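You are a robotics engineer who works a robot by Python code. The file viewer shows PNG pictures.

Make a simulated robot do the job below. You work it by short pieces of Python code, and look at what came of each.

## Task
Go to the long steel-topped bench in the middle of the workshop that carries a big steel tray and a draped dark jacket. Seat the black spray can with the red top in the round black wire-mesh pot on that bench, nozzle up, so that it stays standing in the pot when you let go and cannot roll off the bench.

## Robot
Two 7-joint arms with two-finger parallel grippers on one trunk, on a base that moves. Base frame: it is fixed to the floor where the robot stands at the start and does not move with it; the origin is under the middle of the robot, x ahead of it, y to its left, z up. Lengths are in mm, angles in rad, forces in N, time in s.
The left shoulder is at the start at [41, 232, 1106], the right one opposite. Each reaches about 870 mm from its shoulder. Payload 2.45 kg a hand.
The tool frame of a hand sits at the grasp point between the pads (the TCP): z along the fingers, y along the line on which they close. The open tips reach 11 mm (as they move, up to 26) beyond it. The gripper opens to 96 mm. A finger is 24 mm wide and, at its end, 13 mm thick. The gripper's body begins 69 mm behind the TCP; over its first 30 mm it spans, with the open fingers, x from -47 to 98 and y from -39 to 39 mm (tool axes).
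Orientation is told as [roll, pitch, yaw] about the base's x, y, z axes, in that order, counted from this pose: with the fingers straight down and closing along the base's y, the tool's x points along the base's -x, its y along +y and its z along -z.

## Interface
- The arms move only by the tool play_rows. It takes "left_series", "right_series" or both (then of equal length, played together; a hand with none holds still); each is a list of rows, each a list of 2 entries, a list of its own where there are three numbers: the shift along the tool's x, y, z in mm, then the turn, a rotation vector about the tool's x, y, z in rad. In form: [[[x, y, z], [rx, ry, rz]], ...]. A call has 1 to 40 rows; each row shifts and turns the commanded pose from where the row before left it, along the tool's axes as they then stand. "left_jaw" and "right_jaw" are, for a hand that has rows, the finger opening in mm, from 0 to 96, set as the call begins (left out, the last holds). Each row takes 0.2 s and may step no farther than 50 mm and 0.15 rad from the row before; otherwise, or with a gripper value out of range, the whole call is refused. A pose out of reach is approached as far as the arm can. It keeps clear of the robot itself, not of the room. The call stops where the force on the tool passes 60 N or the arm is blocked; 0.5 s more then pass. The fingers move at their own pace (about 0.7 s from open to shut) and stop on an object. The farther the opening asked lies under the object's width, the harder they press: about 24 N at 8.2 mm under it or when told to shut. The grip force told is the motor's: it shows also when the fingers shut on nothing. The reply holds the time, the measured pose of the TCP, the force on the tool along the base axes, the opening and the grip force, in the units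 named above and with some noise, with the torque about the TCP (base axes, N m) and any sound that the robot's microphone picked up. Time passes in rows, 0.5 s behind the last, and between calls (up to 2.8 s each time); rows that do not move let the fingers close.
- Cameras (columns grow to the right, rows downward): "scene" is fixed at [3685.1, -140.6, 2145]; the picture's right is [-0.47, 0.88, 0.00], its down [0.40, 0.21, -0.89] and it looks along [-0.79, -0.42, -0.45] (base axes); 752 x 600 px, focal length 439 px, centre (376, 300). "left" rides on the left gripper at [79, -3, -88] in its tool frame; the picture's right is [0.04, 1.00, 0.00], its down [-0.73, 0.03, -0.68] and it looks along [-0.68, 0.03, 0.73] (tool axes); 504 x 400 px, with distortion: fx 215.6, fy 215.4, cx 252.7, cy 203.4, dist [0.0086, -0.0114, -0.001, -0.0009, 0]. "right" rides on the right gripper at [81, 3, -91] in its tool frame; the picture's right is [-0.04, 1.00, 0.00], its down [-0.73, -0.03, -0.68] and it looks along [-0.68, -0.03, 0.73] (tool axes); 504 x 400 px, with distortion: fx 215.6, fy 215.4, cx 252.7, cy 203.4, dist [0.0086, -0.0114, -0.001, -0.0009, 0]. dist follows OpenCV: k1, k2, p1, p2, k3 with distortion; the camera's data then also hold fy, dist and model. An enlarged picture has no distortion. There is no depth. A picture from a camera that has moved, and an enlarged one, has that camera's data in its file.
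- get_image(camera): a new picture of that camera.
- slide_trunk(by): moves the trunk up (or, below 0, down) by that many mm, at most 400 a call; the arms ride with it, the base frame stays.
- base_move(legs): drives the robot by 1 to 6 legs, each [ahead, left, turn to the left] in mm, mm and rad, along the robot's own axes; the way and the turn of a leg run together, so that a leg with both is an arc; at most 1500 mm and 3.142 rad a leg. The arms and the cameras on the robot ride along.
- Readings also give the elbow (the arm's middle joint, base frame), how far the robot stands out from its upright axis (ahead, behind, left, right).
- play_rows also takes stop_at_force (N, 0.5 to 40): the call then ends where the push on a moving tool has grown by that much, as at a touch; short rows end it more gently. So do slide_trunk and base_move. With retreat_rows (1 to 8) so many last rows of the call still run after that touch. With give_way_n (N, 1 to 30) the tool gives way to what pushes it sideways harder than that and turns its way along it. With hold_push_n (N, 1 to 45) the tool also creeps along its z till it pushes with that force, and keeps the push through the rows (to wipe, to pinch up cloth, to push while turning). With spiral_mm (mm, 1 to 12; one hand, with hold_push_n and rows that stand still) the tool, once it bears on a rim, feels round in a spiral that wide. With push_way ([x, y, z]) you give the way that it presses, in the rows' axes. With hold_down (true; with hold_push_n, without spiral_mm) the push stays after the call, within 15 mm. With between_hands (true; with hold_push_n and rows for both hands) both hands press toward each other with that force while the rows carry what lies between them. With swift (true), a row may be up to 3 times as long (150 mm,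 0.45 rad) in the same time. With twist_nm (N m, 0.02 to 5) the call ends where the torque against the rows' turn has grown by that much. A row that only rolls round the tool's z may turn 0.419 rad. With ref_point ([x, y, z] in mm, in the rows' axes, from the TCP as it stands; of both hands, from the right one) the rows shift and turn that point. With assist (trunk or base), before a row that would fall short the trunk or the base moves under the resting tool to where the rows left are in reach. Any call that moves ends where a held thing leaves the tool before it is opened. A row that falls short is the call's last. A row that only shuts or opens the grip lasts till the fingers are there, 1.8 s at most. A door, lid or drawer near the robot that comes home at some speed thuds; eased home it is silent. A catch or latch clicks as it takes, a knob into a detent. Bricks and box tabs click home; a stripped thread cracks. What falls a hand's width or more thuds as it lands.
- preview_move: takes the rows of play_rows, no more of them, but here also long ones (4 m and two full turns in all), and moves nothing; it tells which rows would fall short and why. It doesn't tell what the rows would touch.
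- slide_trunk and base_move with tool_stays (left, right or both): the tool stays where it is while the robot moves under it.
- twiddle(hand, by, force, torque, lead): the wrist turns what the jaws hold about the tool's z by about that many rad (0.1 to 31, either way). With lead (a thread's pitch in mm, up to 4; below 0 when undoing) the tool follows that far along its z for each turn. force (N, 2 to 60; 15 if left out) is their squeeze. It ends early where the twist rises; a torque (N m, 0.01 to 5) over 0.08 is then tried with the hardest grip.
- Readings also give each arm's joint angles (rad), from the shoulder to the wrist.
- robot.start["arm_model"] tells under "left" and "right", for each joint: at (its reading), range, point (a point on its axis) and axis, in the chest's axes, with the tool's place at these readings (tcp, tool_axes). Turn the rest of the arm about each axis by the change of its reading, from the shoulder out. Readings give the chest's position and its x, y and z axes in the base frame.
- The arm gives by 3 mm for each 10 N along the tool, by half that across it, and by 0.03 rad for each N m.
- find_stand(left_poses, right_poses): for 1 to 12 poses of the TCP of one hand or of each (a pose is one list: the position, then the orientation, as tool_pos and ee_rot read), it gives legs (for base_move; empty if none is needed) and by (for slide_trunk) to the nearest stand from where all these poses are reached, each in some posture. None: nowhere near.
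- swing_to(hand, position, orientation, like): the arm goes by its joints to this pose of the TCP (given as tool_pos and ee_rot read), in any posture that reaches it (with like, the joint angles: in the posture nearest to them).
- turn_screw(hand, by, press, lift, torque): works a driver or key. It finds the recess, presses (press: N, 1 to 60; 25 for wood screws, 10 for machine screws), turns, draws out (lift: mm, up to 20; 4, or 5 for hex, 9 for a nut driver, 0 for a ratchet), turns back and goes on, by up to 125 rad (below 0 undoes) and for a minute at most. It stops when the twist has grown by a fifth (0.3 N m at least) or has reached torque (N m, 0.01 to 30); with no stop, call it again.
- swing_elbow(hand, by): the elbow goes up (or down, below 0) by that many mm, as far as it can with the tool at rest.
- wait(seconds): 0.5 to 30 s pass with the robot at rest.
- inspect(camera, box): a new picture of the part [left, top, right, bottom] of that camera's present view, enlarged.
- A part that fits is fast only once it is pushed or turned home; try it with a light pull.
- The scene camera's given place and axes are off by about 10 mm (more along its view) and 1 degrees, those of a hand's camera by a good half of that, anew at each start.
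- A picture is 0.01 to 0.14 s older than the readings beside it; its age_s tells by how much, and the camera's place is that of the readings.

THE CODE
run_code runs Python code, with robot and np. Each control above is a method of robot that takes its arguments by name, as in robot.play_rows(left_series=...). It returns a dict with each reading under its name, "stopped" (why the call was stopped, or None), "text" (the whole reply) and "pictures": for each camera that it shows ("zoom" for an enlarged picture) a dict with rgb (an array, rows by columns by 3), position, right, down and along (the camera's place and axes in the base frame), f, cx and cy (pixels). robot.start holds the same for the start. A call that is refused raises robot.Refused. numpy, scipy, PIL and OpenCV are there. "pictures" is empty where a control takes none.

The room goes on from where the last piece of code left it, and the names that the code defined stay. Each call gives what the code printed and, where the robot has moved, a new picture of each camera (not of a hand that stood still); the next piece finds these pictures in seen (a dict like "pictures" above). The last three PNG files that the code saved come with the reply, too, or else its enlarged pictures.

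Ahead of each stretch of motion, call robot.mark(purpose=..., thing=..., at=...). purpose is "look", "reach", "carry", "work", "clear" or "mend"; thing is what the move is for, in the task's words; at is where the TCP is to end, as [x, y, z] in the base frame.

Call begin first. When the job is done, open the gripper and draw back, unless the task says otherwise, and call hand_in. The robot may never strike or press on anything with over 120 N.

Request:
begin()

```text
The code runs in /workdir/runs/start0.
t: 0.0
left_tool_pos: [405.4, 201.6, 1229.6]
left_ee_rot: [0.001, -0.001, 0.002]
left_ft_force: [0.3, 0.4, -0.4]
left_ft_torque: [0.0, -0.03, -0.02]
left_gripper_width: 95.9
left_gripper_force: 0.0
left_joint angles: [2.375, 0.726, -1.513, 1.662, 2.189, -2.011, 1.096]
left_elbow: [250.6, 435.6, 1287.2]
right_tool_pos: [512.9, -218.2, 1170.5]
right_ee_rot: [0.0, 0.001, -0.001]
right_ft_force: [0.0, -0.5, -0.9]
right_ft_torque: [0.01, 0.0, 0.01]
right_gripper_width: 96.0
right_gripper_force: 0.0
right_joint angles: [2.117, 0.644, -1.435, 1.415, -1.255, 2.012, -2.274]
right_elbow: [300.6, -414.4, 1237.8]
trunk travel left (down, up): [-275.0, 292.0]
robot x, y, heading: [-0.3, 1.6, 0.004]
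stands out: [566.0, 297.0, 507.0, 488.0]
chest position: [25.3, 0.1, 1106.6]
chest axes: [[0.9947, 0.0, -0.1029], [0.0, 1.0, 0.0], [0.1029, 0.0, 0.9947]]
at 0 s; pictures: scene, right, left
```

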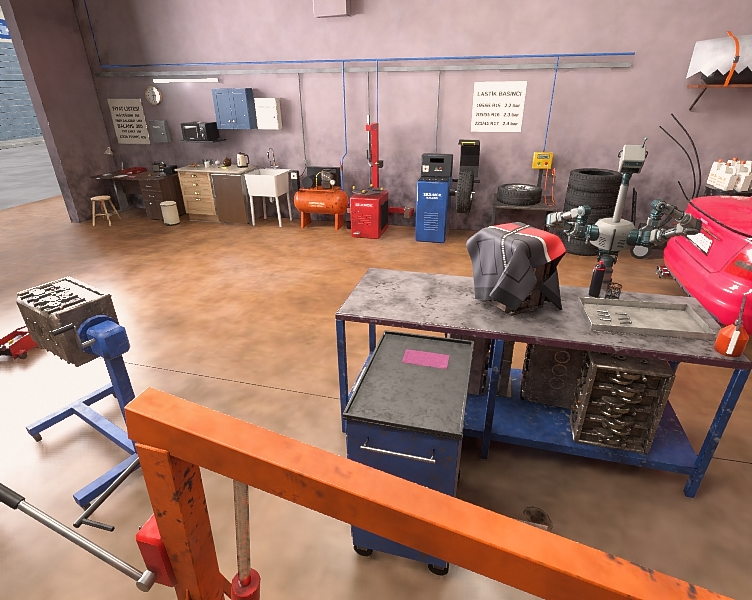

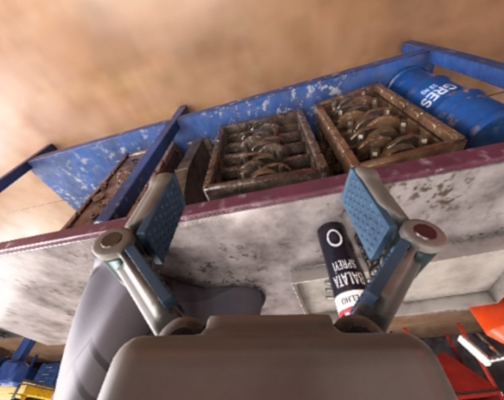

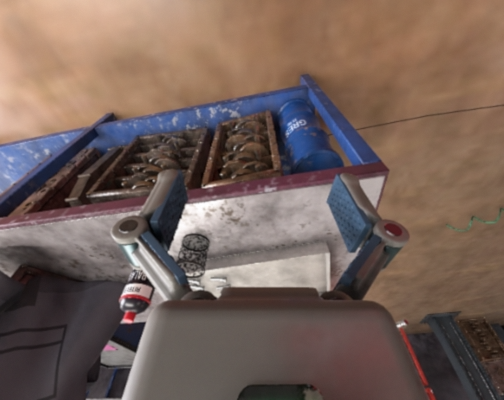

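```python
print(robot.start.keys())
for k,v in robot.start['pictures'].items():
    print(k,{a:b for a,b in v.items() if a!='rgb'})
r=robot.inspect(camera='scene',box=[550,215,675,315]); 
from PIL import Image
Image.fromarray(r['pictures']['zoom']['rgb']).save('a.png')
print({a:b for a,b in r['pictures']['zoom'].items() if a!='rgb'})
zs=r['pictures']['zoom']
r=robot.inspect(camera='right',box=[270,190,420,340]); zr=r['pictures']['zoom']
Image.fromarray(zr['rgb']).save('b.png')
r=robot.inspect(camera='left',box=[90,200,240,340]); zl=r['pictures']['zoom']
Image.fromarray(zl['rgb']).save('c.png')
for z in (zr,zl): print(z['rgb'].shape,{a:b for a,b in z.items() if a!='rgb'})
print(robot.start['arm_model'])
```

```text
dict_keys(['stopped', 'text', 't', 'left_tool_pos', 'left_ee_rot', 'left_ft_force', 'left_ft_torque', 'left_gripper_width', 'left_gripper_force', 'left_joint angles', 'left_elbow', 'right_tool_pos', 'right_ee_rot', 'right_ft_force', 'right_ft_torque', 'right_gripper_width', 'right_gripper_force', 'right_joint angles', 'right_elbow', 'trunk travel left (down, up)', 'robot x, y, heading', 'stands out', 'chest position', 'chest axes', 'pictures', 'arm_model'])
scene {'position': array([3685.1, -140.6, 2145. ]), 'right': array([-0.4733,  0.8809,  0.    ]), 'down': array([ 0.3972,  0.2134, -0.8926]), 'along': array([-0.7863, -0.4225, -0.4509]), 'f': 439.0, 'cx': 376.0, 'cy': 300.0, 'age_s': 0.031}
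right {'position': array([ 430.8, -215. , 1262.4]), 'right': array([ 4.050e-02,  9.992e-01, -1.000e-04]), 'down': array([ 0.7339, -0.0297,  0.6786]), 'along': array([ 0.678 , -0.0276, -0.7345]), 'f': 215.6, 'cx': 252.7, 'cy': 203.4, 'fy': 215.4, 'dist': array([ 0.0086, -0.0114, -0.001 , -0.0009,  0.    ]), 'model': 'radial', 'age_s': 0.04}
left {'position': array([ 326.6,  197.3, 1318.7]), 'right': array([-0.0435,  0.999 , -0.0016]), 'down': array([0.7334, 0.033 , 0.679 ]), 'along': array([ 0.6785,  0.0283, -0.7342]), 'f': 215.6, 'cx': 252.7, 'cy': 203.4, 'fy': 215.4, 'dist': array([ 0.0086, -0.0114, -0.001 , -0.0009,  0.    ]), 'model': 'radial', 'age_s': 0.021}
{'position': array([3685.1, -140.6, 2145. ]), 'right': array([-0.4733,  0.8809,  0.    ]), 'down': array([ 0.3972,  0.2134, -0.8926]), 'along': array([-0.7863, -0.4225, -0.4509]), 'f': 2633.8, 'cx': -1043.0, 'cy': 510.0, 'age_s': 0.031}
(396, 504, 3) {'position': array([ 430.8, -215. , 1262.4]), 'right': array([ 4.050e-02,  9.992e-01, -1.000e-04]), 'down': array([ 0.7339, -0.0297,  0.6786]), 'along': array([ 0.678 , -0.0276, -0.7345]), 'f': 564.1, 'cx': 8.8, 'cy': 35.0, 'age_s': 0.04}
(396, 504, 3) {'position': array([ 326.6,  197.3, 1318.7]), 'right': array([-0.0435,  0.999 , -0.0016]), 'down': array([0.7334, 0.033 , 0.679 ]), 'along': array([ 0.6785,  0.0283, -0.7342]), 'f': 606.5, 'cx': 498.8, 'cy': 9.4, 'age_s': 0.021}
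{'left': {'at': [2.37592, 0.72553, -1.5139, 1.66086, 2.18882, -2.01062, 1.09519], 'range': [[-1.15192, 2.96706], [-0.40143, 2.56563], [-2.56563, 2.56563], [0.03491, 2.51327], [-2.86234, 2.86234], [-2.00713, 2.00713], [-3.00197, 3.00197]], 'point': [[15.1, 161.4, 0.9], [15.1, 232.3, 0.9], [68.2, 300.7, 56.7], [204.8, 437.4, 202.6], [258.9, 374.0, 267.8], [338.1, 200.9, 368.6], [344.0, 200.8, 314.0]], 'axis': [[0.0, -1.0, 0.0], [-0.7239, 0.0, 0.6899], [-0.5161, -0.6636, -0.5416], [0.7488, -0.0425, -0.6614], [-0.3678, 0.8036, -0.468], [-0.8833, -0.4593, -0.0944], [-0.1065, 0.0005, 0.9943]], 'slides': [False, False, False, False, False, False, False], 'tcp': [360.1, 200.8, 163.2], 'tool_axes': [[-0.9943, -0.0016, -0.1065], [-0.0016, 1.0, -0.0007], [0.1065, -0.0005, -0.9943]]}, 'right': {'at': [2.11726, 0.64472, -1.43536, 1.41564, -1.25472, 2.01149, -2.27416], 'range': [[-1.15192, 2.96706], [-0.40143, 2.56563], [-2.56563, 2.56563], [0.03491, 2.51327], [-2.86234, 2.86234], [-2.00713, 2.00713], [-3.00197, 3.00197]], 'point': [[15.1, -161.5, 0.9], [15.1, -232.4, 0.9], [85.2, -294.3, 43.9], [262.1, -414.6, 157.4], [334.9, -366.5, 217.3], [450.6, -217.9, 322.0], [456.4, -217.9, 267.4]], 'axis': [[0.0, -1.0, 0.0], [0.5234, 0.0, -0.8521], [0.6811, -0.601, 0.4183], [-0.5877, -0.108, 0.8018], [0.5368, 0.6895, 0.4863], [-0.7581, 0.6471, -0.0808], [0.1061, 0.0, -0.9944]], 'slides': [False, False, False, False, False, False, False], 'tcp': [472.5, -217.9, 116.6], 'tool_axes': [[-0.9944, 0.0005, -0.1061], [0.0005, 1.0, 0.0001], [0.1061, 0.0, -0.9944]]}}
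at 0 s; pictures: a.png, b.png, c.png
```

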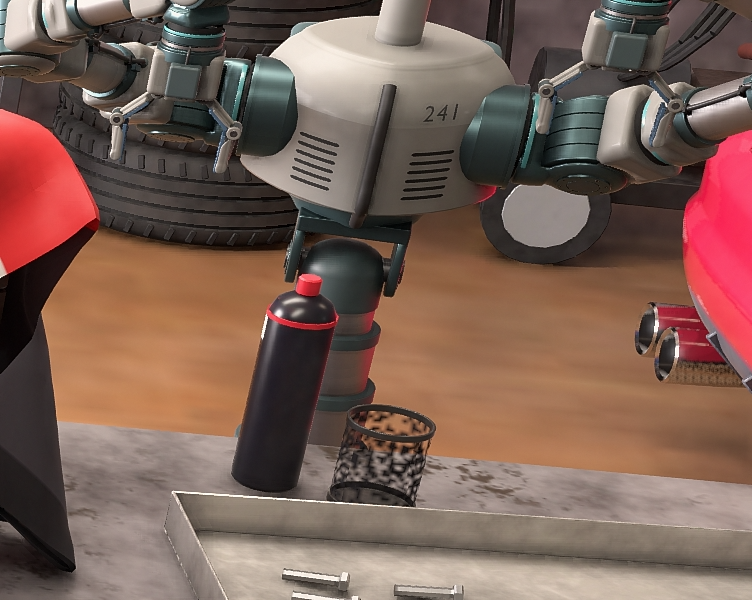

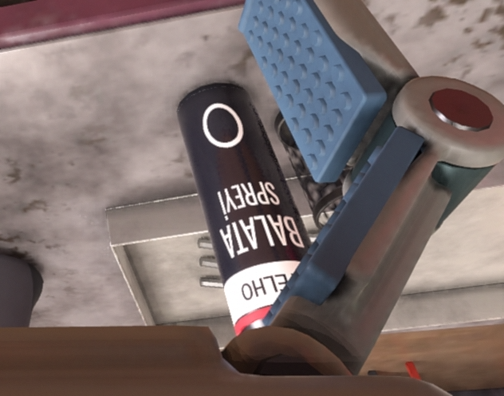

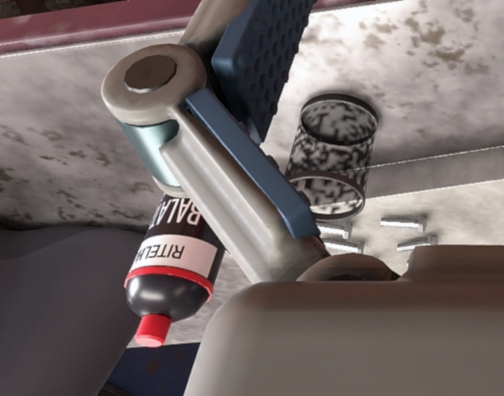

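```python
import cv2
def ray(c,u,v):
    if 'dist' in c and c.get('dist') is not None:
        K=np.array([[c['f'],0,c['cx']],[0,c.get('fy',c['f']),c['cy']],[0,0,1]])
        x,y=cv2.undistortPoints(np.array([[[u,v]]],float),K,np.array(c['dist']))[0,0]
    else:
        x=(u-c['cx'])/c['f'];y=(v-c['cy'])/c['f']
    d=np.array(c['along'])+x*np.array(c['right'])+y*np.array(c['down'])
    return np.array(c['position'],float),d/np.linalg.norm(d)
def tri(*rs):
    A=np.zeros((3,3));b=np.zeros(3)
    for o,d in rs:
        M=np.eye(3)-np.outer(d,d);A+=M;b+=M@o
    p=np.linalg.solve(A,b)
    return p.round(1),[round(float(np.linalg.norm(np.cross(p-o,d))),1) for o,d in rs]
def onz(r,z):
    o,d=r;return (o+d*(z-o[2])/d[2]).round(1)
def proj(c,p):
    q=np.array(p)-c['position'];z=q@c['along']
    return np.array([c['cx']+c['f']*(q@c['right'])/z,c['cy']+c['f']*(q@c['down'])/z])
print('nozzle',tri(ray(zs,310,278),ray(zl,150,339)))
print('ring',tri(ray(zs,302,317),ray(zl,169,286)))
print('pot top',tri(ray(zs,391,422),ray(zl,325,194)))
print('pot bot',tri(ray(zs,373,499),ray(zl,339,117)))
print('can bot',tri(ray(zs,265,477),ray(zr,213,108)))
print('tray corner',tri(ray(zs,173,492),ray(zr,107,208)))
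Z={}
for name,cam,box in [('a','scene',[580,250,640,305]),('b','left',[160,220,230,290]),('c','scene',[440,200,752,400])]:
    z=robot.inspect(camera=cam,box=box)['pictures']['zoom'];Z[name]=z
    Image.fromarray(z['rgb']).save(name+'.png')
```

```text
nozzle (array([ 879.9,  -90.7, 1148.1]), [25.2, 25.2])
ring (array([ 873.6,  -89.1, 1105.6]), [24.3, 24.3])
pot top (array([ 863.9,   21.7, 1013.2]), [29.8, 29.8])
pot bot (array([856.5,  22.1, 925. ]), [27.0, 27.0])
can bot (array([826.1, -78.6, 931.3]), [29.6, 29.6])
tray corner (array([ 967.6, -160.7,  949.6]), [26.7, 26.7])
at 0 s; pictures: a.png, b.png, c.png
```

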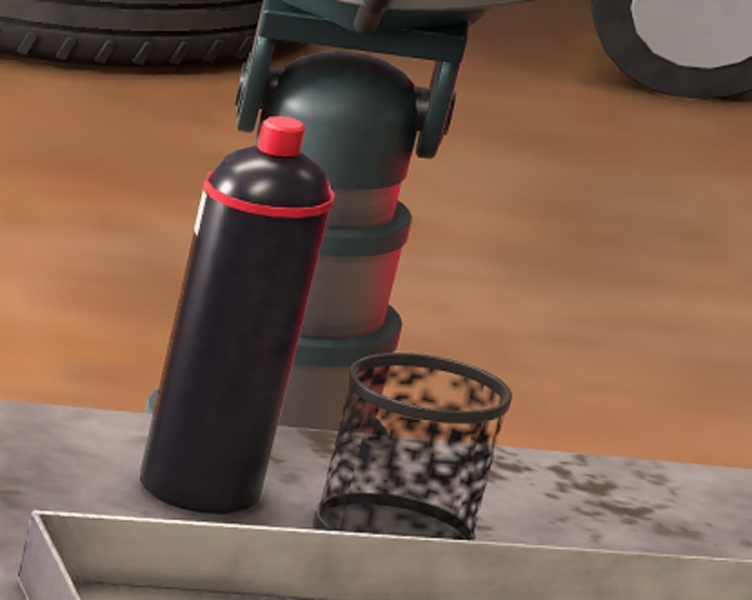

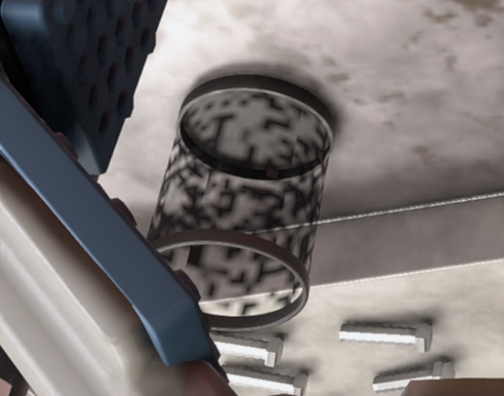

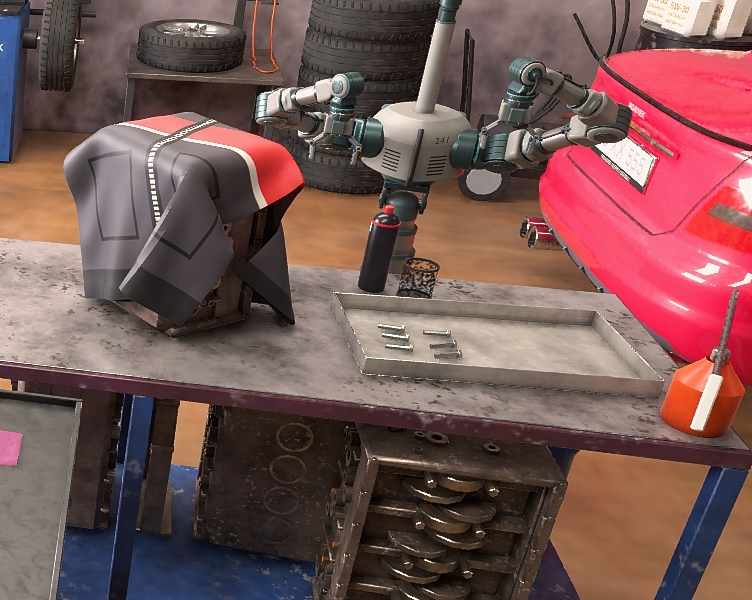

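```python
from scipy.spatial.transform import Rotation as Ro
from scipy.optimize import least_squares
for p in ([512.9,-218.2-54,1159.5],[512.9,-218.2+54,1159.5],[405.4,201.6-54,1218.6],[405.4,201.6+54,1218.6]):
    print(proj(zs,p))
for name,cam,box in [('a','scene',[560,210,600,250]),('b','scene',[632,210,672,250]),('c','right',[280,150,460,330])]:
    z=robot.inspect(camera=cam,box=box)['pictures']['zoom'];Z['n'+name]=z
    Image.fromarray(z['rgb']).save(name+'.png')
```

```text
[175.68560897 150.7440537 ]
[279.52386134 165.77096765]
[611.75677645 130.43744458]
[727.01373072 145.7714906 ]
at 0 s; pictures: a.png, b.png, c.png
```

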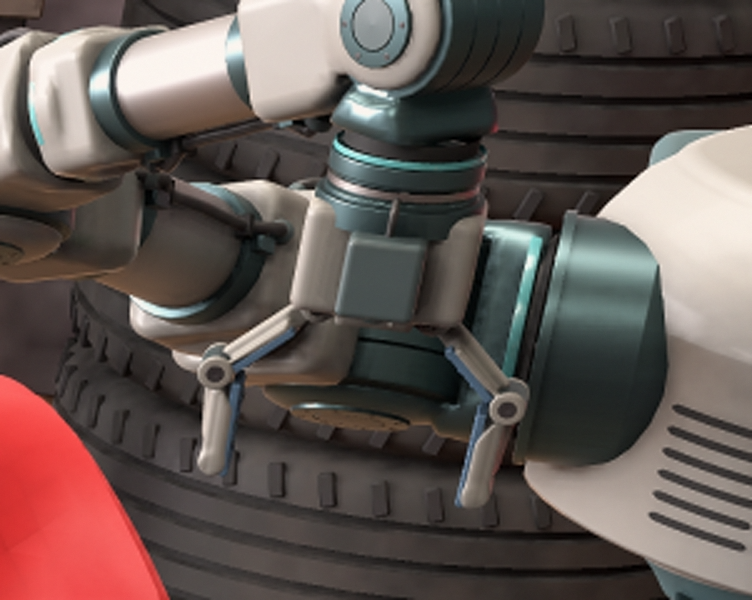

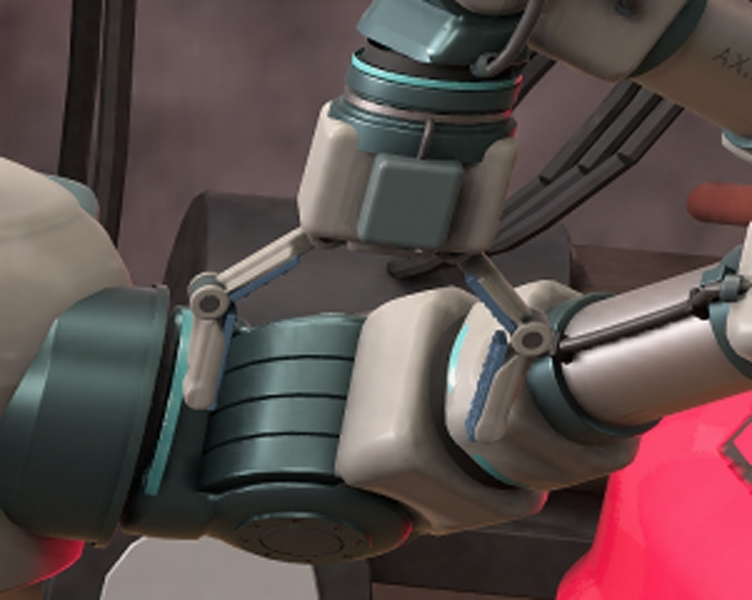

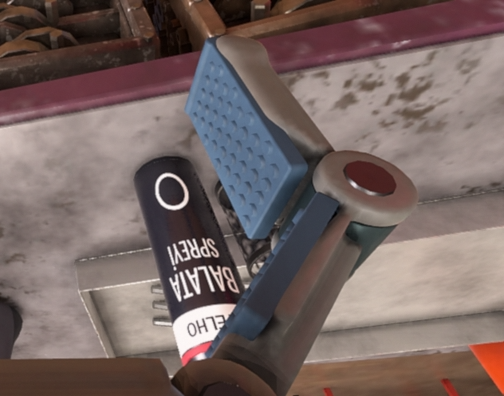

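```python
obs=[(Z['na'],(212,473),[512.9,-218.2-54,1159.5]),(Z['na'],(473,505),[512.9,-218.2+54,1159.5]),(Z['nb'],(200,406),[405.4,201.6-54,1218.6]),(Z['nb'],(485,441),[405.4,201.6+54,1218.6])]
def corr(c,x):
    R=Ro.from_rotvec(x[:3]).as_matrix();d=dict(c)
    for k in('right','down','along'):d[k]=R@c[k]
    d['position']=c['position']+x[3:6]
    return d
def res(x):
    r=[]
    for c,uv,p in obs: r+=list((proj(corr(c,x),p)-uv)/c['f']*3300/2)
    return r+list(x[:3]/0.017)+list(x[3:6]/10)
s=least_squares(res,np.zeros(6),x_scale=[.01]*3+[10]*3);xs=s.x;print(xs,np.round(s.fun,2))
S=corr(zs,xs);SA=corr(Z['a'],xs)
print('nozzle',tri(ray(SA,284,124),ray(zl,150,339)))
print('ring',tri(ray(SA,269,194),ray(zl,169,286)))
print('pot top',tri(ray(SA,431,385),ray(Z['b'],228,279)))
print('pot bot',tri(ray(SA,395,524),ray(Z['b'],256,125)))
print('can bot',tri(ray(SA,201,486),ray(zr,213,108)))
print('tray corner',tri(ray(S,173,492),ray(zr,107,208)))
for z in (900,920,940):
    print(z,[onz(ray(robot.start['pictures']['right'],*uv),z) for uv in [(0,250),(200,218),(400,180),(500,161)]],[onz(ray(robot.start['pictures']['left'],*uv),z) for uv in [(0,227),(200,201),(387,173)]])
    print([onz(ray(S,*uv),z) for uv in [(60,422),(750,486)]])
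```

```text
[-0.01048269  0.0046045  -0.02172639  1.00373157  1.00839779  0.87298647] [ 0.45 -0.29 -0.83  0.11  0.51  0.22 -0.12 -0.05 -0.62  0.27 -1.28  0.1
  0.1   0.09]
nozzle (array([ 830.2,  -51.2, 1155.9]), [7.7, 7.7])
ring (array([ 830.6,  -51.5, 1115.3]), [6.2, 6.2])
pot top (array([ 841.7,   51.2, 1023.8]), [6.5, 6.5])
pot bot (array([840.1,  49.4, 936.8]), [4.6, 4.6])
can bot (array([826.8, -52.7, 936.3]), [3.8, 3.8])
tray corner (array([ 958. , -137.5,  957.3]), [2.0, 2.0])
900 [array([ 921. , -967.8,  900. ]), array([ 808.7, -359. ,  900. ]), array([711.7,  80.3, 900. ]), array([672.7, 260.2, 900. ])] [array([ 844.6, -534.9,  900. ]), array([711.2,  75.3, 900. ]), array([603. , 522.8, 900. ])]
[array([ 688.2, -269.6,  900. ]), array([539.8, 412.4, 900. ])]
920 [array([ 894. , -926.2,  920. ]), array([ 787.8, -351.1,  920. ]), array([696.2,  64. , 920. ]), array([659.3, 234. , 920. ])] [array([ 819.9, -499.9,  920. ]), array([692.9,  81.1, 920. ]), array([589.8, 507.3, 920. ])]
[array([ 736.3, -267.5,  920. ]), array([590.3, 403.5, 920. ])]
940 [array([ 866.9, -884.7,  940. ]), array([ 767. , -343.1,  940. ]), array([680.7,  47.7, 940. ]), array([646. , 207.8, 940. ])] [array([ 795.1, -465. ,  940. ]), array([674.5,  87. , 940. ]), array([576.6, 491.7, 940. ])]
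[array([ 784.4, -265.4,  940. ]), array([640.8, 394.7, 940. ])]
at 0 s; pictures: none, as the robot has not moved
```

```python
R0=robot.start['pictures']['right'];L0=robot.start['pictures']['left'];SC=corr(Z['c'],xs)
print('jacket tip',onz(ray(S,72,570),932),onz(ray(R0,263,297),932))
for uv in [(95,265),(150,283),(200,287),(75,320),(55,390)]:
    print(uv,[onz(ray(R0,*uv),z) for z in (935,1050,1150)])
print('top corner',[onz(ray(SC,304,183),z) for z in (1200,1250,1300)])
def Rtool(rpy):
    return Ro.from_euler('xyz',rpy).as_matrix()@np.diag([-1.,1,-1])
def rpy_of(R): return Ro.from_matrix(R@np.diag([-1.,1,-1])).as_euler('xyz')
yaw=np.radians(22);tilt=np.radians(35)
rg=[0,-(np.pi/2-tilt),yaw];RG=Rtool(rg);print(RG.round(2))
G=np.array([829,-52,1075.]);P=np.array([841,50,1075.])
pre=G-130*RG[:,2]
poses=[list(p)+rg for p in (pre,G,G+[0,0,115],P+[0,0,115],P,P-130*RG[:,2])]
try:
    print(robot.find_stand(right_poses=[[float(a) for a in p] for p in poses])['text'])
except Exception as e: print(e)
```

```text
jacket tip [1133.7 -213.4  932. ] [1181.6 -209.4  932. ]
(95, 265) [array([ 951. , -678.7,  935. ]), array([ 768.3, -515.8, 1050. ]), array([ 609.4, -374.2, 1150. ])]
(150, 283) [array([1059.9, -562.4,  935. ]), array([ 838.9, -440.4, 1050. ]), array([ 646.8, -334.3, 1150. ])]
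(200, 287) [array([1092.8, -411.6,  935. ]), array([ 860.3, -342.5, 1050. ]), array([ 658.1, -282.5, 1150. ])]
(75, 320) [array([1365. , -992.3,  935. ]), array([1036.9, -719.3, 1050. ]), array([ 751.5, -481.9, 1150. ])]
(55, 390) [array([ 3547.1, -2596. ,   935. ]), array([ 2452.5, -1759.7,  1050. ]), array([ 1500.6, -1032.4,  1150. ])]
top corner [array([ 855.2, -264.1, 1200. ]), array([1004.9, -257.5, 1250. ]), array([1154.5, -250.9, 1300. ])]
[[-0.53 -0.37  0.76]
 [-0.21  0.93  0.31]
 [-0.82 -0.   -0.57]]
legs: [[225.0, 0.0, 0.0]]
by: 0.0
at 0 s; pictures: scene
```

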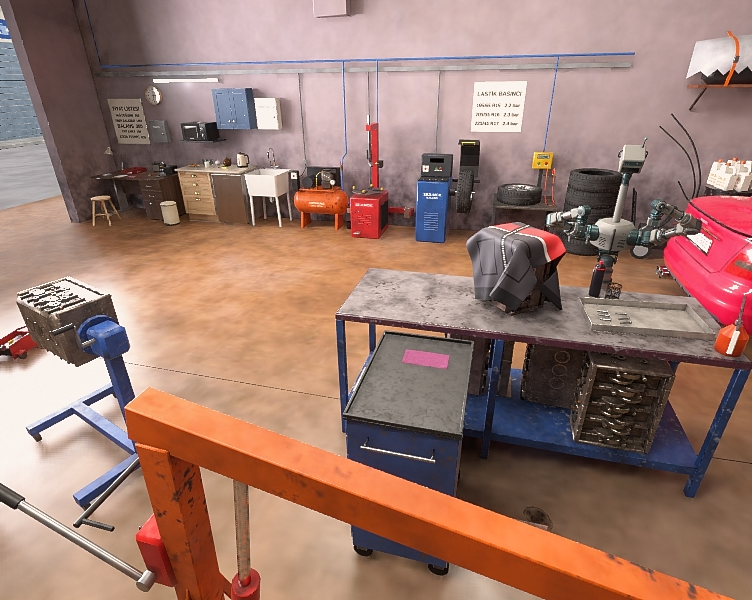

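```python
def rows_between(p0,R0_,p1,R1,n=None,step=35,astep=0.11):
    p0=np.array(p0,float);p1=np.array(p1,float)
    rv=Ro.from_matrix(R0_.T@R1).as_rotvec()
    if n is None: n=max(1,int(np.ceil(max(np.linalg.norm(p1-p0)/step,np.linalg.norm(rv)/astep))))
    rows=[];R=R0_.copy()
    for i in range(n):
        rows.append([(R.T@((p1-p0)/n)).tolist(),(rv/n).tolist()]);R=R@Ro.from_rotvec(rv/n).as_matrix()
    return rows
def path(p0,R0_,wps,**k):
    rows=[]
    for p,R in wps:
        rows+=rows_between(p0,R0_,p,R,**k);p0,R0_=p,R
    return rows
st=robot.start
for off in ([210,-50,0],[180,-60,0]):
    off=np.array(off)
    wps=[(p-off,RG) for p in (pre,G,G+[0,0,115],P+[0,0,115],P,P-130*RG[:,2])]
    rows=path(st['right_tool_pos'],Rtool(st['right_ee_rot']),wps,step=45,astep=.14)
    print(len(rows),robot.preview_move(right_series=rows)['text'])
```

```text
23 every row is in reach
23 every row is in reach
at 0 s; pictures: scene
```

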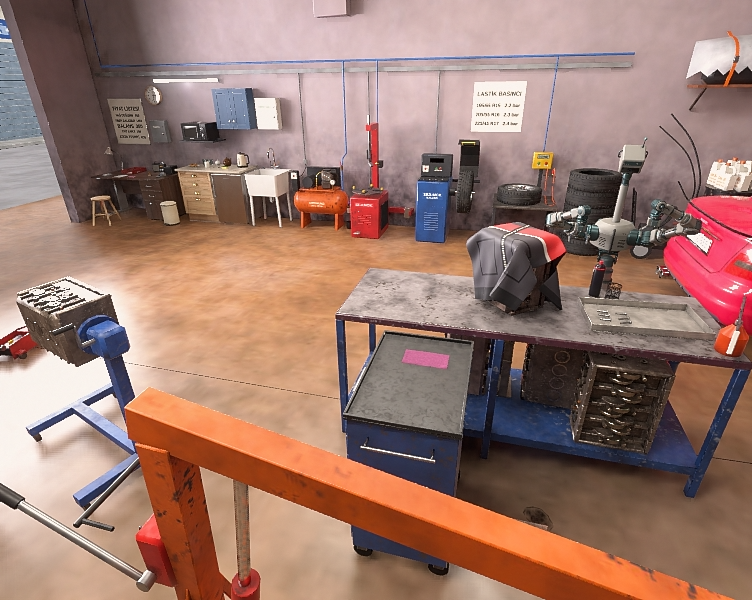

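```python
robot.mark(purpose='reach',thing='black spray can with the red top',at=[703,-273,1170])
r=robot.base_move(legs=[[190,-55,0]]);print(r['text'])
```

```text
t: 2.2
left_tool_pos: [596.2, 145.0, 1229.8]
left_ee_rot: [0.001, 0.001, 0.0]
left_ft_force: [0.8, -0.6, 0.2]
left_ft_torque: [-0.04, -0.02, 0.0]
left_gripper_width: 95.9
left_gripper_force: 0.1
left_joint angles: [2.375, 0.726, -1.513, 1.662, 2.19, -2.011, 1.096]
left_elbow: [440.0, 380.2, 1288.2]
right_tool_pos: [703.3, -273.7, 1170.2]
right_ee_rot: [0.0, 0.001, -0.003]
right_ft_force: [-0.2, 0.3, 0.6]
right_ft_torque: [0.0, -0.04, -0.04]
right_gripper_width: 96.0
right_gripper_force: 0.0
right_joint angles: [2.117, 0.644, -1.435, 1.414, -1.255, 2.012, -2.274]
right_elbow: [493.2, -470.8, 1241.1]
trunk travel left (down, up): [-275.0, 292.0]
robot x, y, heading: [192.8, -57.1, -0.002]
stands out: [566.0, 312.0, 508.0, 488.0]
chest position: [215.5, -55.0, 1106.3]
chest axes: [[0.9947, -0.0013, -0.1024], [0.0013, 1.0, 0.0], [0.1024, -0.0001, 0.9947]]
at 2 s; pictures: scene, right, left
```

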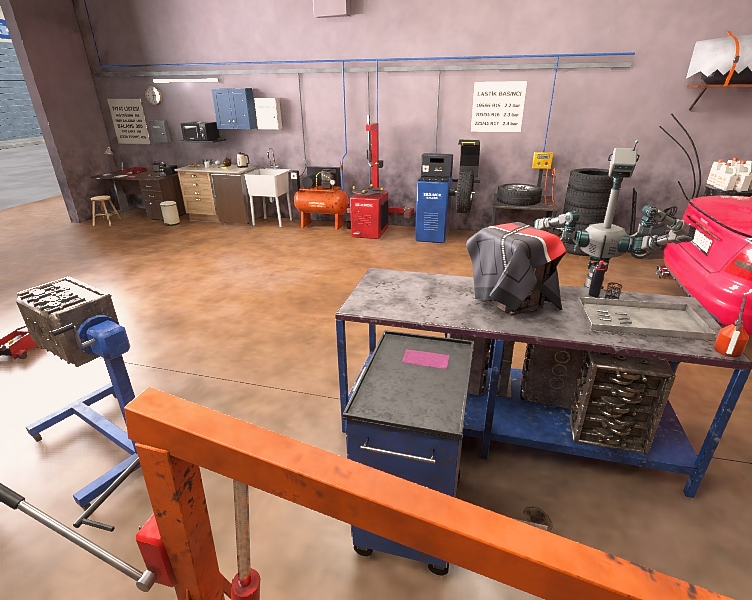

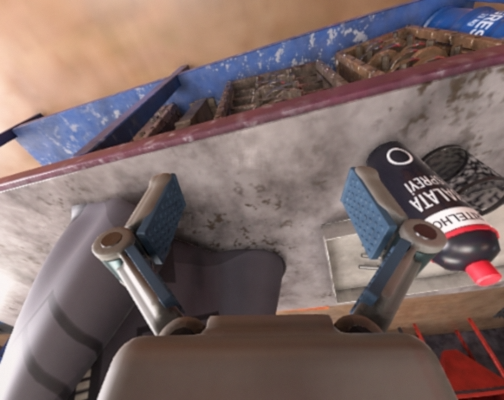

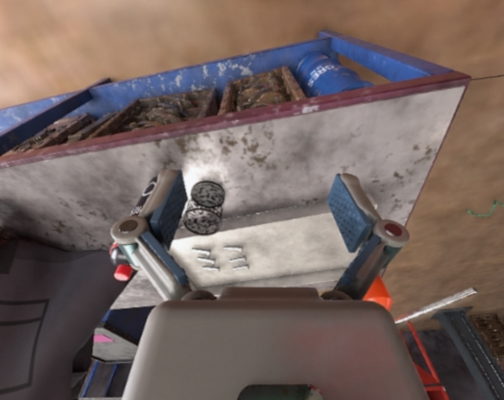

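```python
cur=r
def zoom(name,cam,box,key=None):
    z=robot.inspect(camera=cam,box=box)['pictures']['zoom'];Z[key or name]=z
    Image.fromarray(z['rgb']).resize((z['rgb'].shape[1]*2,z['rgb'].shape[0]*2),Image.BICUBIC).save(name+'.png') if cam!='scene' else Image.fromarray(z['rgb']).save(name+'.png')
    return z
Z['l0pot']=Z['b']
zoom('a','right',[350,130,504,300],'r1');zoom('b','left',[165,172,245,242],'l1pot');zoom('c','left',[95,165,215,290],'l1can')
R1=seen['right'];L1=seen['left']
```

```text
at 2 s; pictures: a.png, b.png, c.png
```

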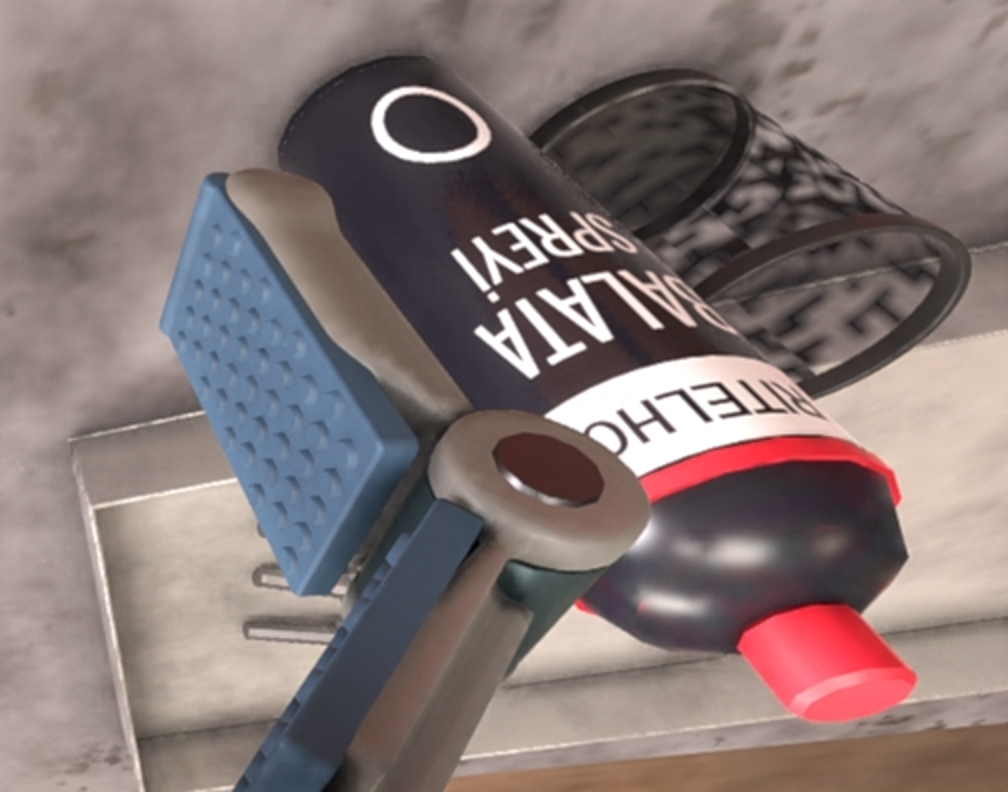

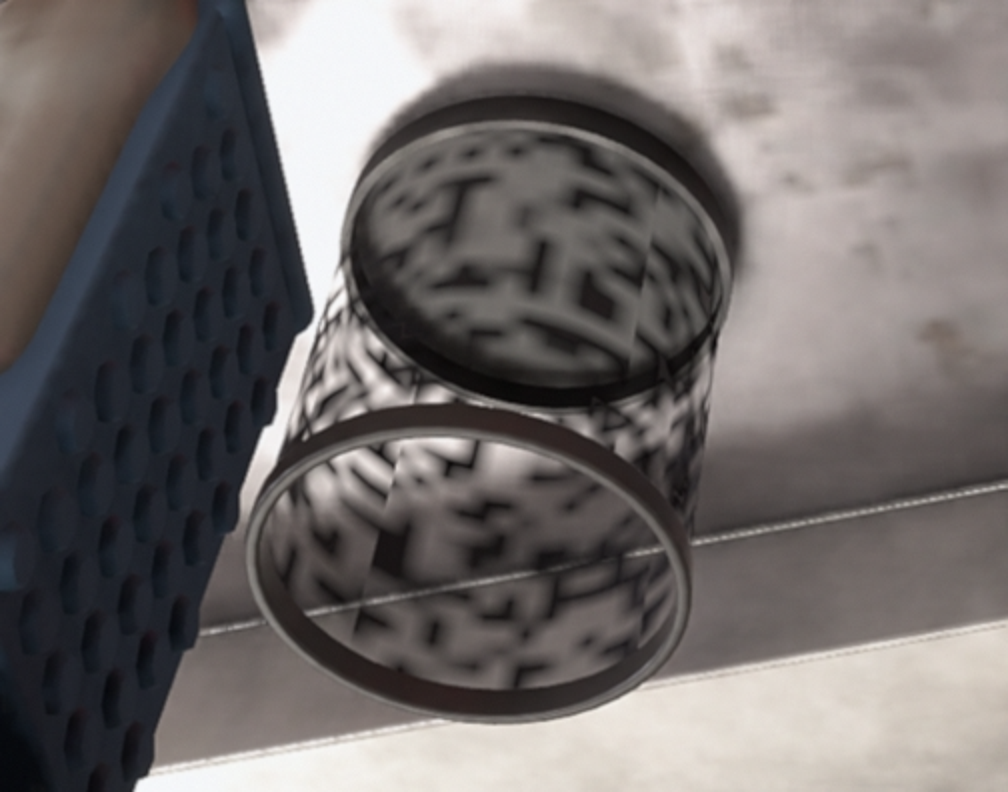

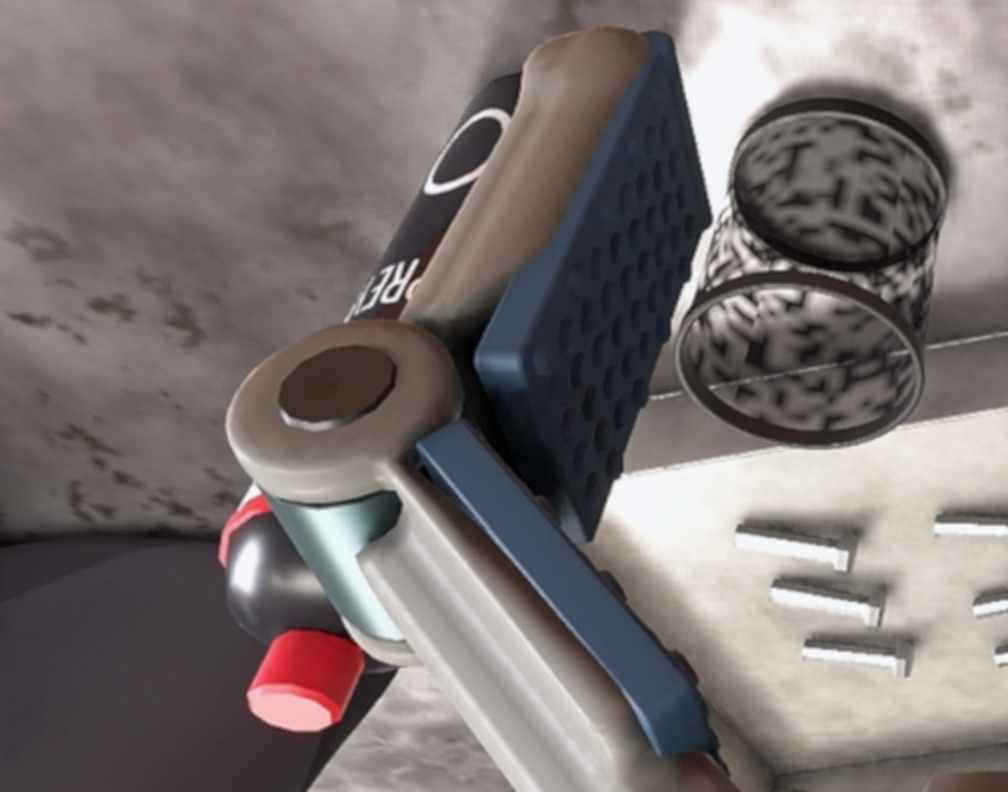

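```python
def r2(k,u,v): return ray(Z[k],(u-.5)/2,(v-.5)/2)
print('nozzle',tri(r2('r1',856,695),r2('l1can',294,707),ray(zl,150,339)), tri(r2('r1',856,695),r2('l1can',294,707)),tri(r2('r1',856,695),r2('l1can',294,707),ray(SA,284,124)))
print('O',tri(r2('r1',431,124),r2('l1can',470,150),ray(zr,223,125)))
print('tray corner',tri(r2('r1',70,439),ray(zr,107,208),ray(S,173,492)))
print('bolt',tri(r2('r1',245,630),r2('l1can',805,648),ray(zr,202,282)))
def fitc(rays,x0,fix=None):
    def f(x):
        z=x[2] if fix is None else fix
        out=[]
        for o,d in rays:
            p=o+d*(z-o[2])/d[2];out.append(np.hypot(*(p[:2]-x[:2]))-x[3])
        return out+[1e-3*(x[2]-x0[2])]
    s=least_squares(f,x0);return s.x.round(1),np.round(s.fun[:-1],1)
lt=[r2('l1pot',*p) for p in [(247,560),(262,505),(330,450),(430,428),(530,443),(620,492),(675,555),(690,612),(660,671),(600,709),(510,724),(420,712),(330,675),(270,620)]]
rt=[r2('r1',*p) for p in [(970,262),(950,315),(890,366),(815,398),(900,224),(800,252),(730,290)]]
sc=[ray(SA,*p) for p in [(350,369),(511,400),(410,351),(470,364),(440,412),(385,399)]]
print('top L+R',fitc(lt+rt,[841,50,1024,41]))
print('top L+R+S',fitc(lt+rt+sc,[841,50,1024,41]))
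lb=[r2('l1pot',*p) for p in [(365,170),(420,117),(510,95),(600,108),(680,155),(728,220)]]
rb=[r2('r1',*p) for p in [(532,135),(580,95),(640,72),(690,67),(730,82)]]
print('bot',fitc(lb+rb,[841,50,930,41]))
cb=[r2('r1',*p) for p in [(279,155),(290,115),(330,78),(380,58),(420,56)]]+[ray(zr,*p) for p in [(178,106),(190,90),(213,82),(235,86)]]
for z in (920,925,930,935): print('can bot',z,fitc(cb,[829,-52,930,33],fix=z))
```

```text
nozzle (array([ 828.9,  -44.2, 1155.8]), [4.4, 2.0, 3.1]) (array([ 828.4,  -45. , 1157.6]), [2.9, 2.9]) (array([ 826.9,  -50.5, 1158.6]), [3.8, 6.5, 7.0])
O (array([798.8, -57.3, 977.9]), [0.6, 0.4, 0.2])
tray corner (array([ 965.5, -138.8,  958.6]), [5.3, 6.2, 1.6])
bolt (array([1.1618e+03, 1.0000e+00, 9.4430e+02]), [3.4, 5.0, 2.9])
top L+R (array([ 840.7,   52.9, 1032.9,   38.4]), array([ 0.1,  0.1,  0.4,  1.1,  0.8, -0.5, -0.7, -0.1, -0.4, -0.5, -0.9,
       -1.3, -0.8, -0.4, -2.5, -0.4,  2.7,  2.7, -0.3, -0.1,  1.1]))
top L+R+S (array([ 846. ,   51.5, 1029.4,   40.3]), array([-1.4, -0.8,  0.1,  1.1,  0.8, -0.7, -1.4, -1.4, -2.4, -2.9, -3.7,
       -4.2, -3.4, -2.4,  2.3,  4.6,  6.1,  3.4,  0.4, -3.5, -5. ,  8.1,
       -6.5,  4.7, -2.7,  3.2,  7.6]))
bot (array([843. ,  50.7, 936.5,  39.1]), array([-0.8, -0.9, -1. , -0.6, -0.7,  0. ,  0.3,  1.4,  0.4,  0.6,  1.3]))
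can bot 920 (array([835.8, -43.7, 930. ,  28.7]), array([-0.8,  0.1,  0.7,  2.6,  5.4,  2. , -2.1, -4.1, -3.8]))
can bot 925 (array([832.1, -46.2, 930. ,  28.9]), array([-0.3,  0.2,  0.2,  1.5,  3.9,  1. , -1.3, -2.4, -2.7]))
can bot 930 (array([828.5, -48.5, 930. ,  29.1]), array([ 0.1,  0.3, -0.3,  0.3,  2.3,  0.1, -0.4, -0.8, -1.6]))
can bot 935 (array([825. , -50.8, 930. ,  29.6]), array([ 0.4,  0.3, -0.7, -0.8,  0.6, -0.7,  0.5,  0.9, -0.6]))
at 2 s; pictures: none, as the robot has not moved
```

```python
def go(wps,jaw=None,step=35,astep=.11,**k):
    global cur
    rows=path(cur['right_tool_pos'],Rtool(cur['right_ee_rot']),wps,step=step,astep=astep)
    if jaw is not None:k['right_jaw']=jaw
    cur=robot.play_rows(right_series=rows,**k)
    for a in ('stopped','t','right_tool_pos','right_ee_rot','right_ft_force','right_ft_torque','right_gripper_width','right_gripper_force','right_joint angles','right_elbow','left_tool_pos','chest position'):print(a,cur[a])
    if 'sound' in cur['text'] or 'hear' in cur['text']: print(cur['text'])
    return cur
G=np.array([828,-47,1080.]);pre=G-120*RG[:,2]
robot.mark(purpose='reach',thing='black spray can with the red top',at=G.tolist())
go([(pre,RG)]);print(pre,rg)
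```

```text
stopped None
t 5.2
right_tool_pos [736.4, -84.7, 1149.0]
right_ee_rot [-0.006, -0.96, 0.387]
right_ft_force [0.3, -0.4, 0.1]
right_ft_torque [-0.01, 0.01, 0.0]
right_gripper_width 96.0
right_gripper_force 0.1
right_joint angles [2.08, 0.599, -1.529, 2.014, -2.016, 1.222, -1.962]
right_elbow [507.3, -457.9, 1229.6]
left_tool_pos [597.1, 146.0, 1228.6]
chest position [216.6, -56.6, 1106.6]
[ 736.85945401  -83.82317082 1148.82917236] [0, np.float64(-0.9599310885968813), np.float64(0.3839724354387525)]
at 5 s; pictures: scene, right
```

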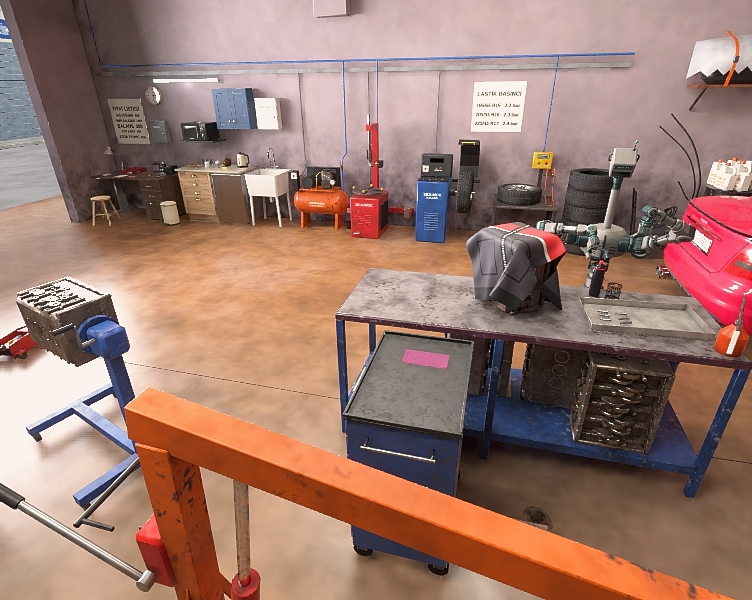

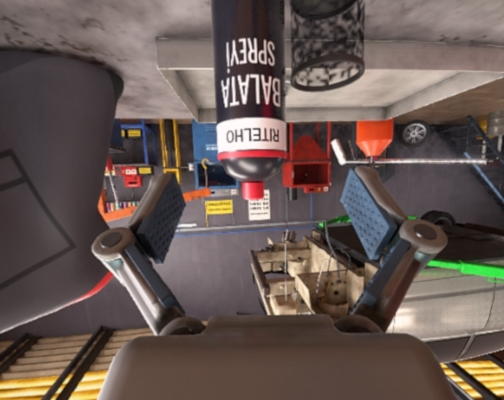

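```python
R2=seen['right']
zoom('a','right',[190,100,320,210],'r2can');zoom('b','right',[270,0,390,100],'r2pot');zoom('c','right',[80,140,460,340],'r2f')
def proj_d(c,p):
    q=np.array(p,float)-c['position'];v=np.array([[q@c['right'],q@c['down'],q@c['along']]])
    K=np.array([[c['f'],0,c['cx']],[0,c.get('fy',c['f']),c['cy']],[0,0,1]])
    return cv2.projectPoints(v,np.zeros(3),np.zeros(3),K,np.array(c.get('dist',np.zeros(5))))[0][0,0]
Rt=Rtool(cur['right_ee_rot']);T=np.array(cur['right_tool_pos'])
for q in ([12,-48,11],[-12,-48,11],[12,48,11],[-12,48,11],[0,0,0],[0,0,120]): print(q,proj_d(R2,T+Rt@q).round(1),(proj(Z['r2f'],T+Rt@q)*2+.5).round(0))
```

```text
[12, -48, 11] [167.4 172.8] [232. 216.]
[-12, -48, 11] [179.  203.6] [262. 297.]
[12, 48, 11] [337.6 166.9] [678. 201.]
[-12, 48, 11] [329. 199.] [656. 285.]
[0, 0, 0] [252.5 198.8] [455. 285.]
[0, 0, 120] [252.5 116.7] [455.  69.]
at 5 s; pictures: a.png, b.png, c.png
```

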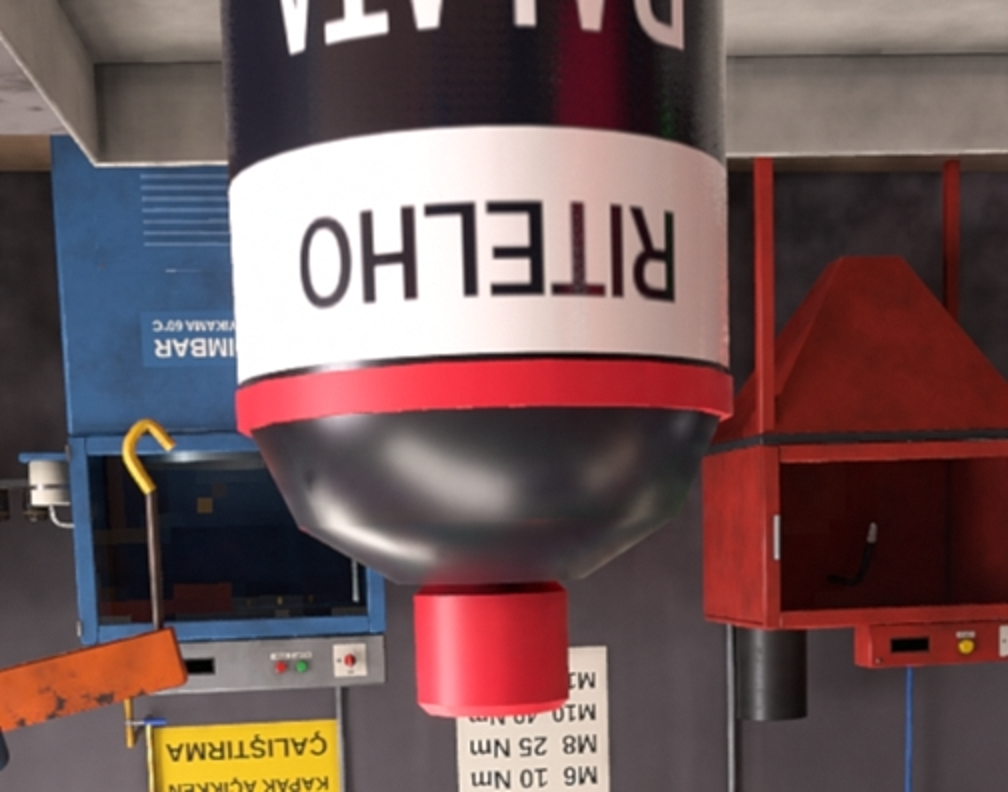

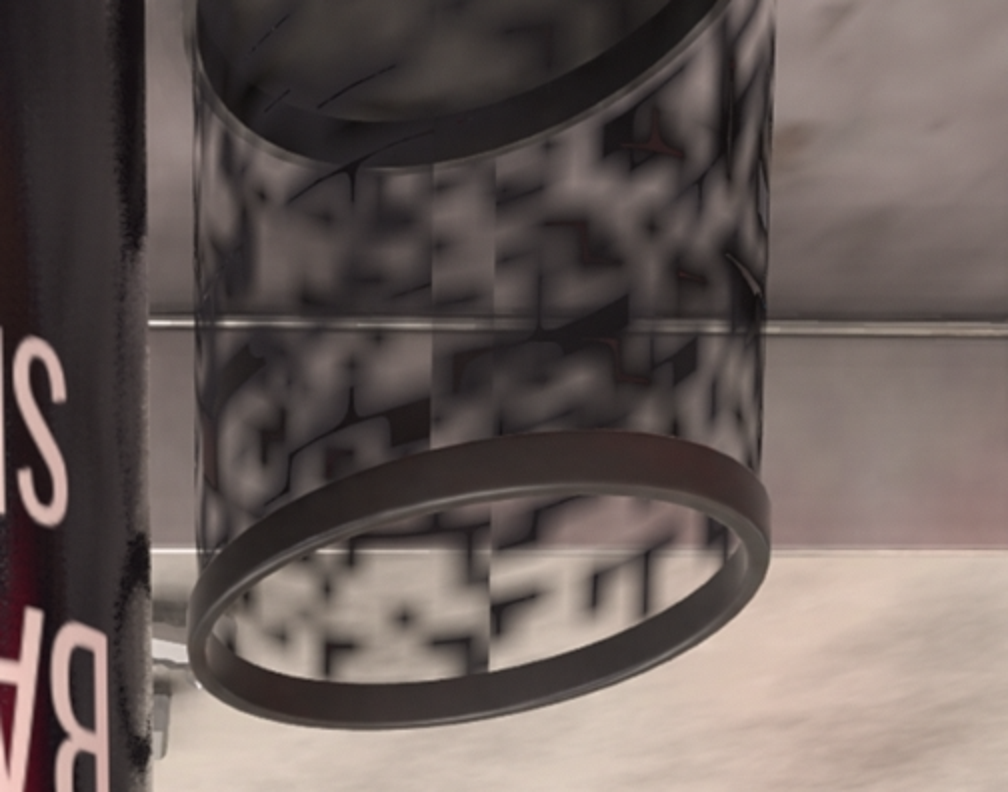

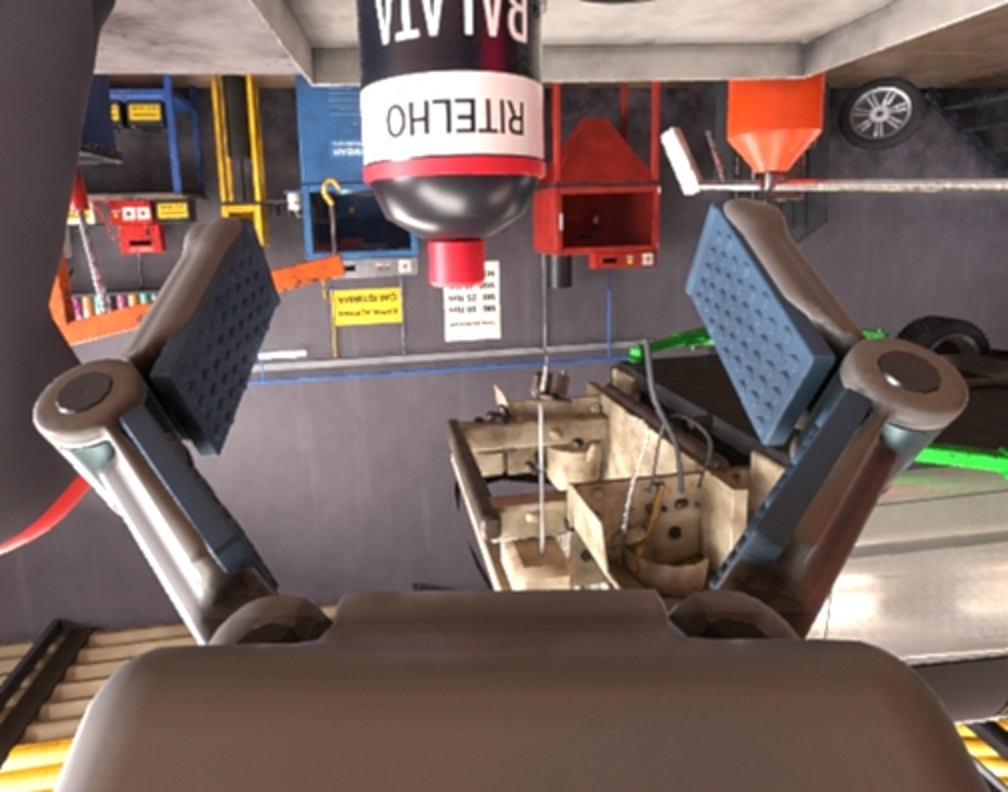

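```python
zoom('a','left',[80,140,460,340],'l2f');zoom('b','left',[90,140,290,300],'l2');zoom('c','scene',[572,240,637,305],'s2')
st2=cur;st1=r
```

```text
at 5 s; pictures: a.png, b.png, c.png
```

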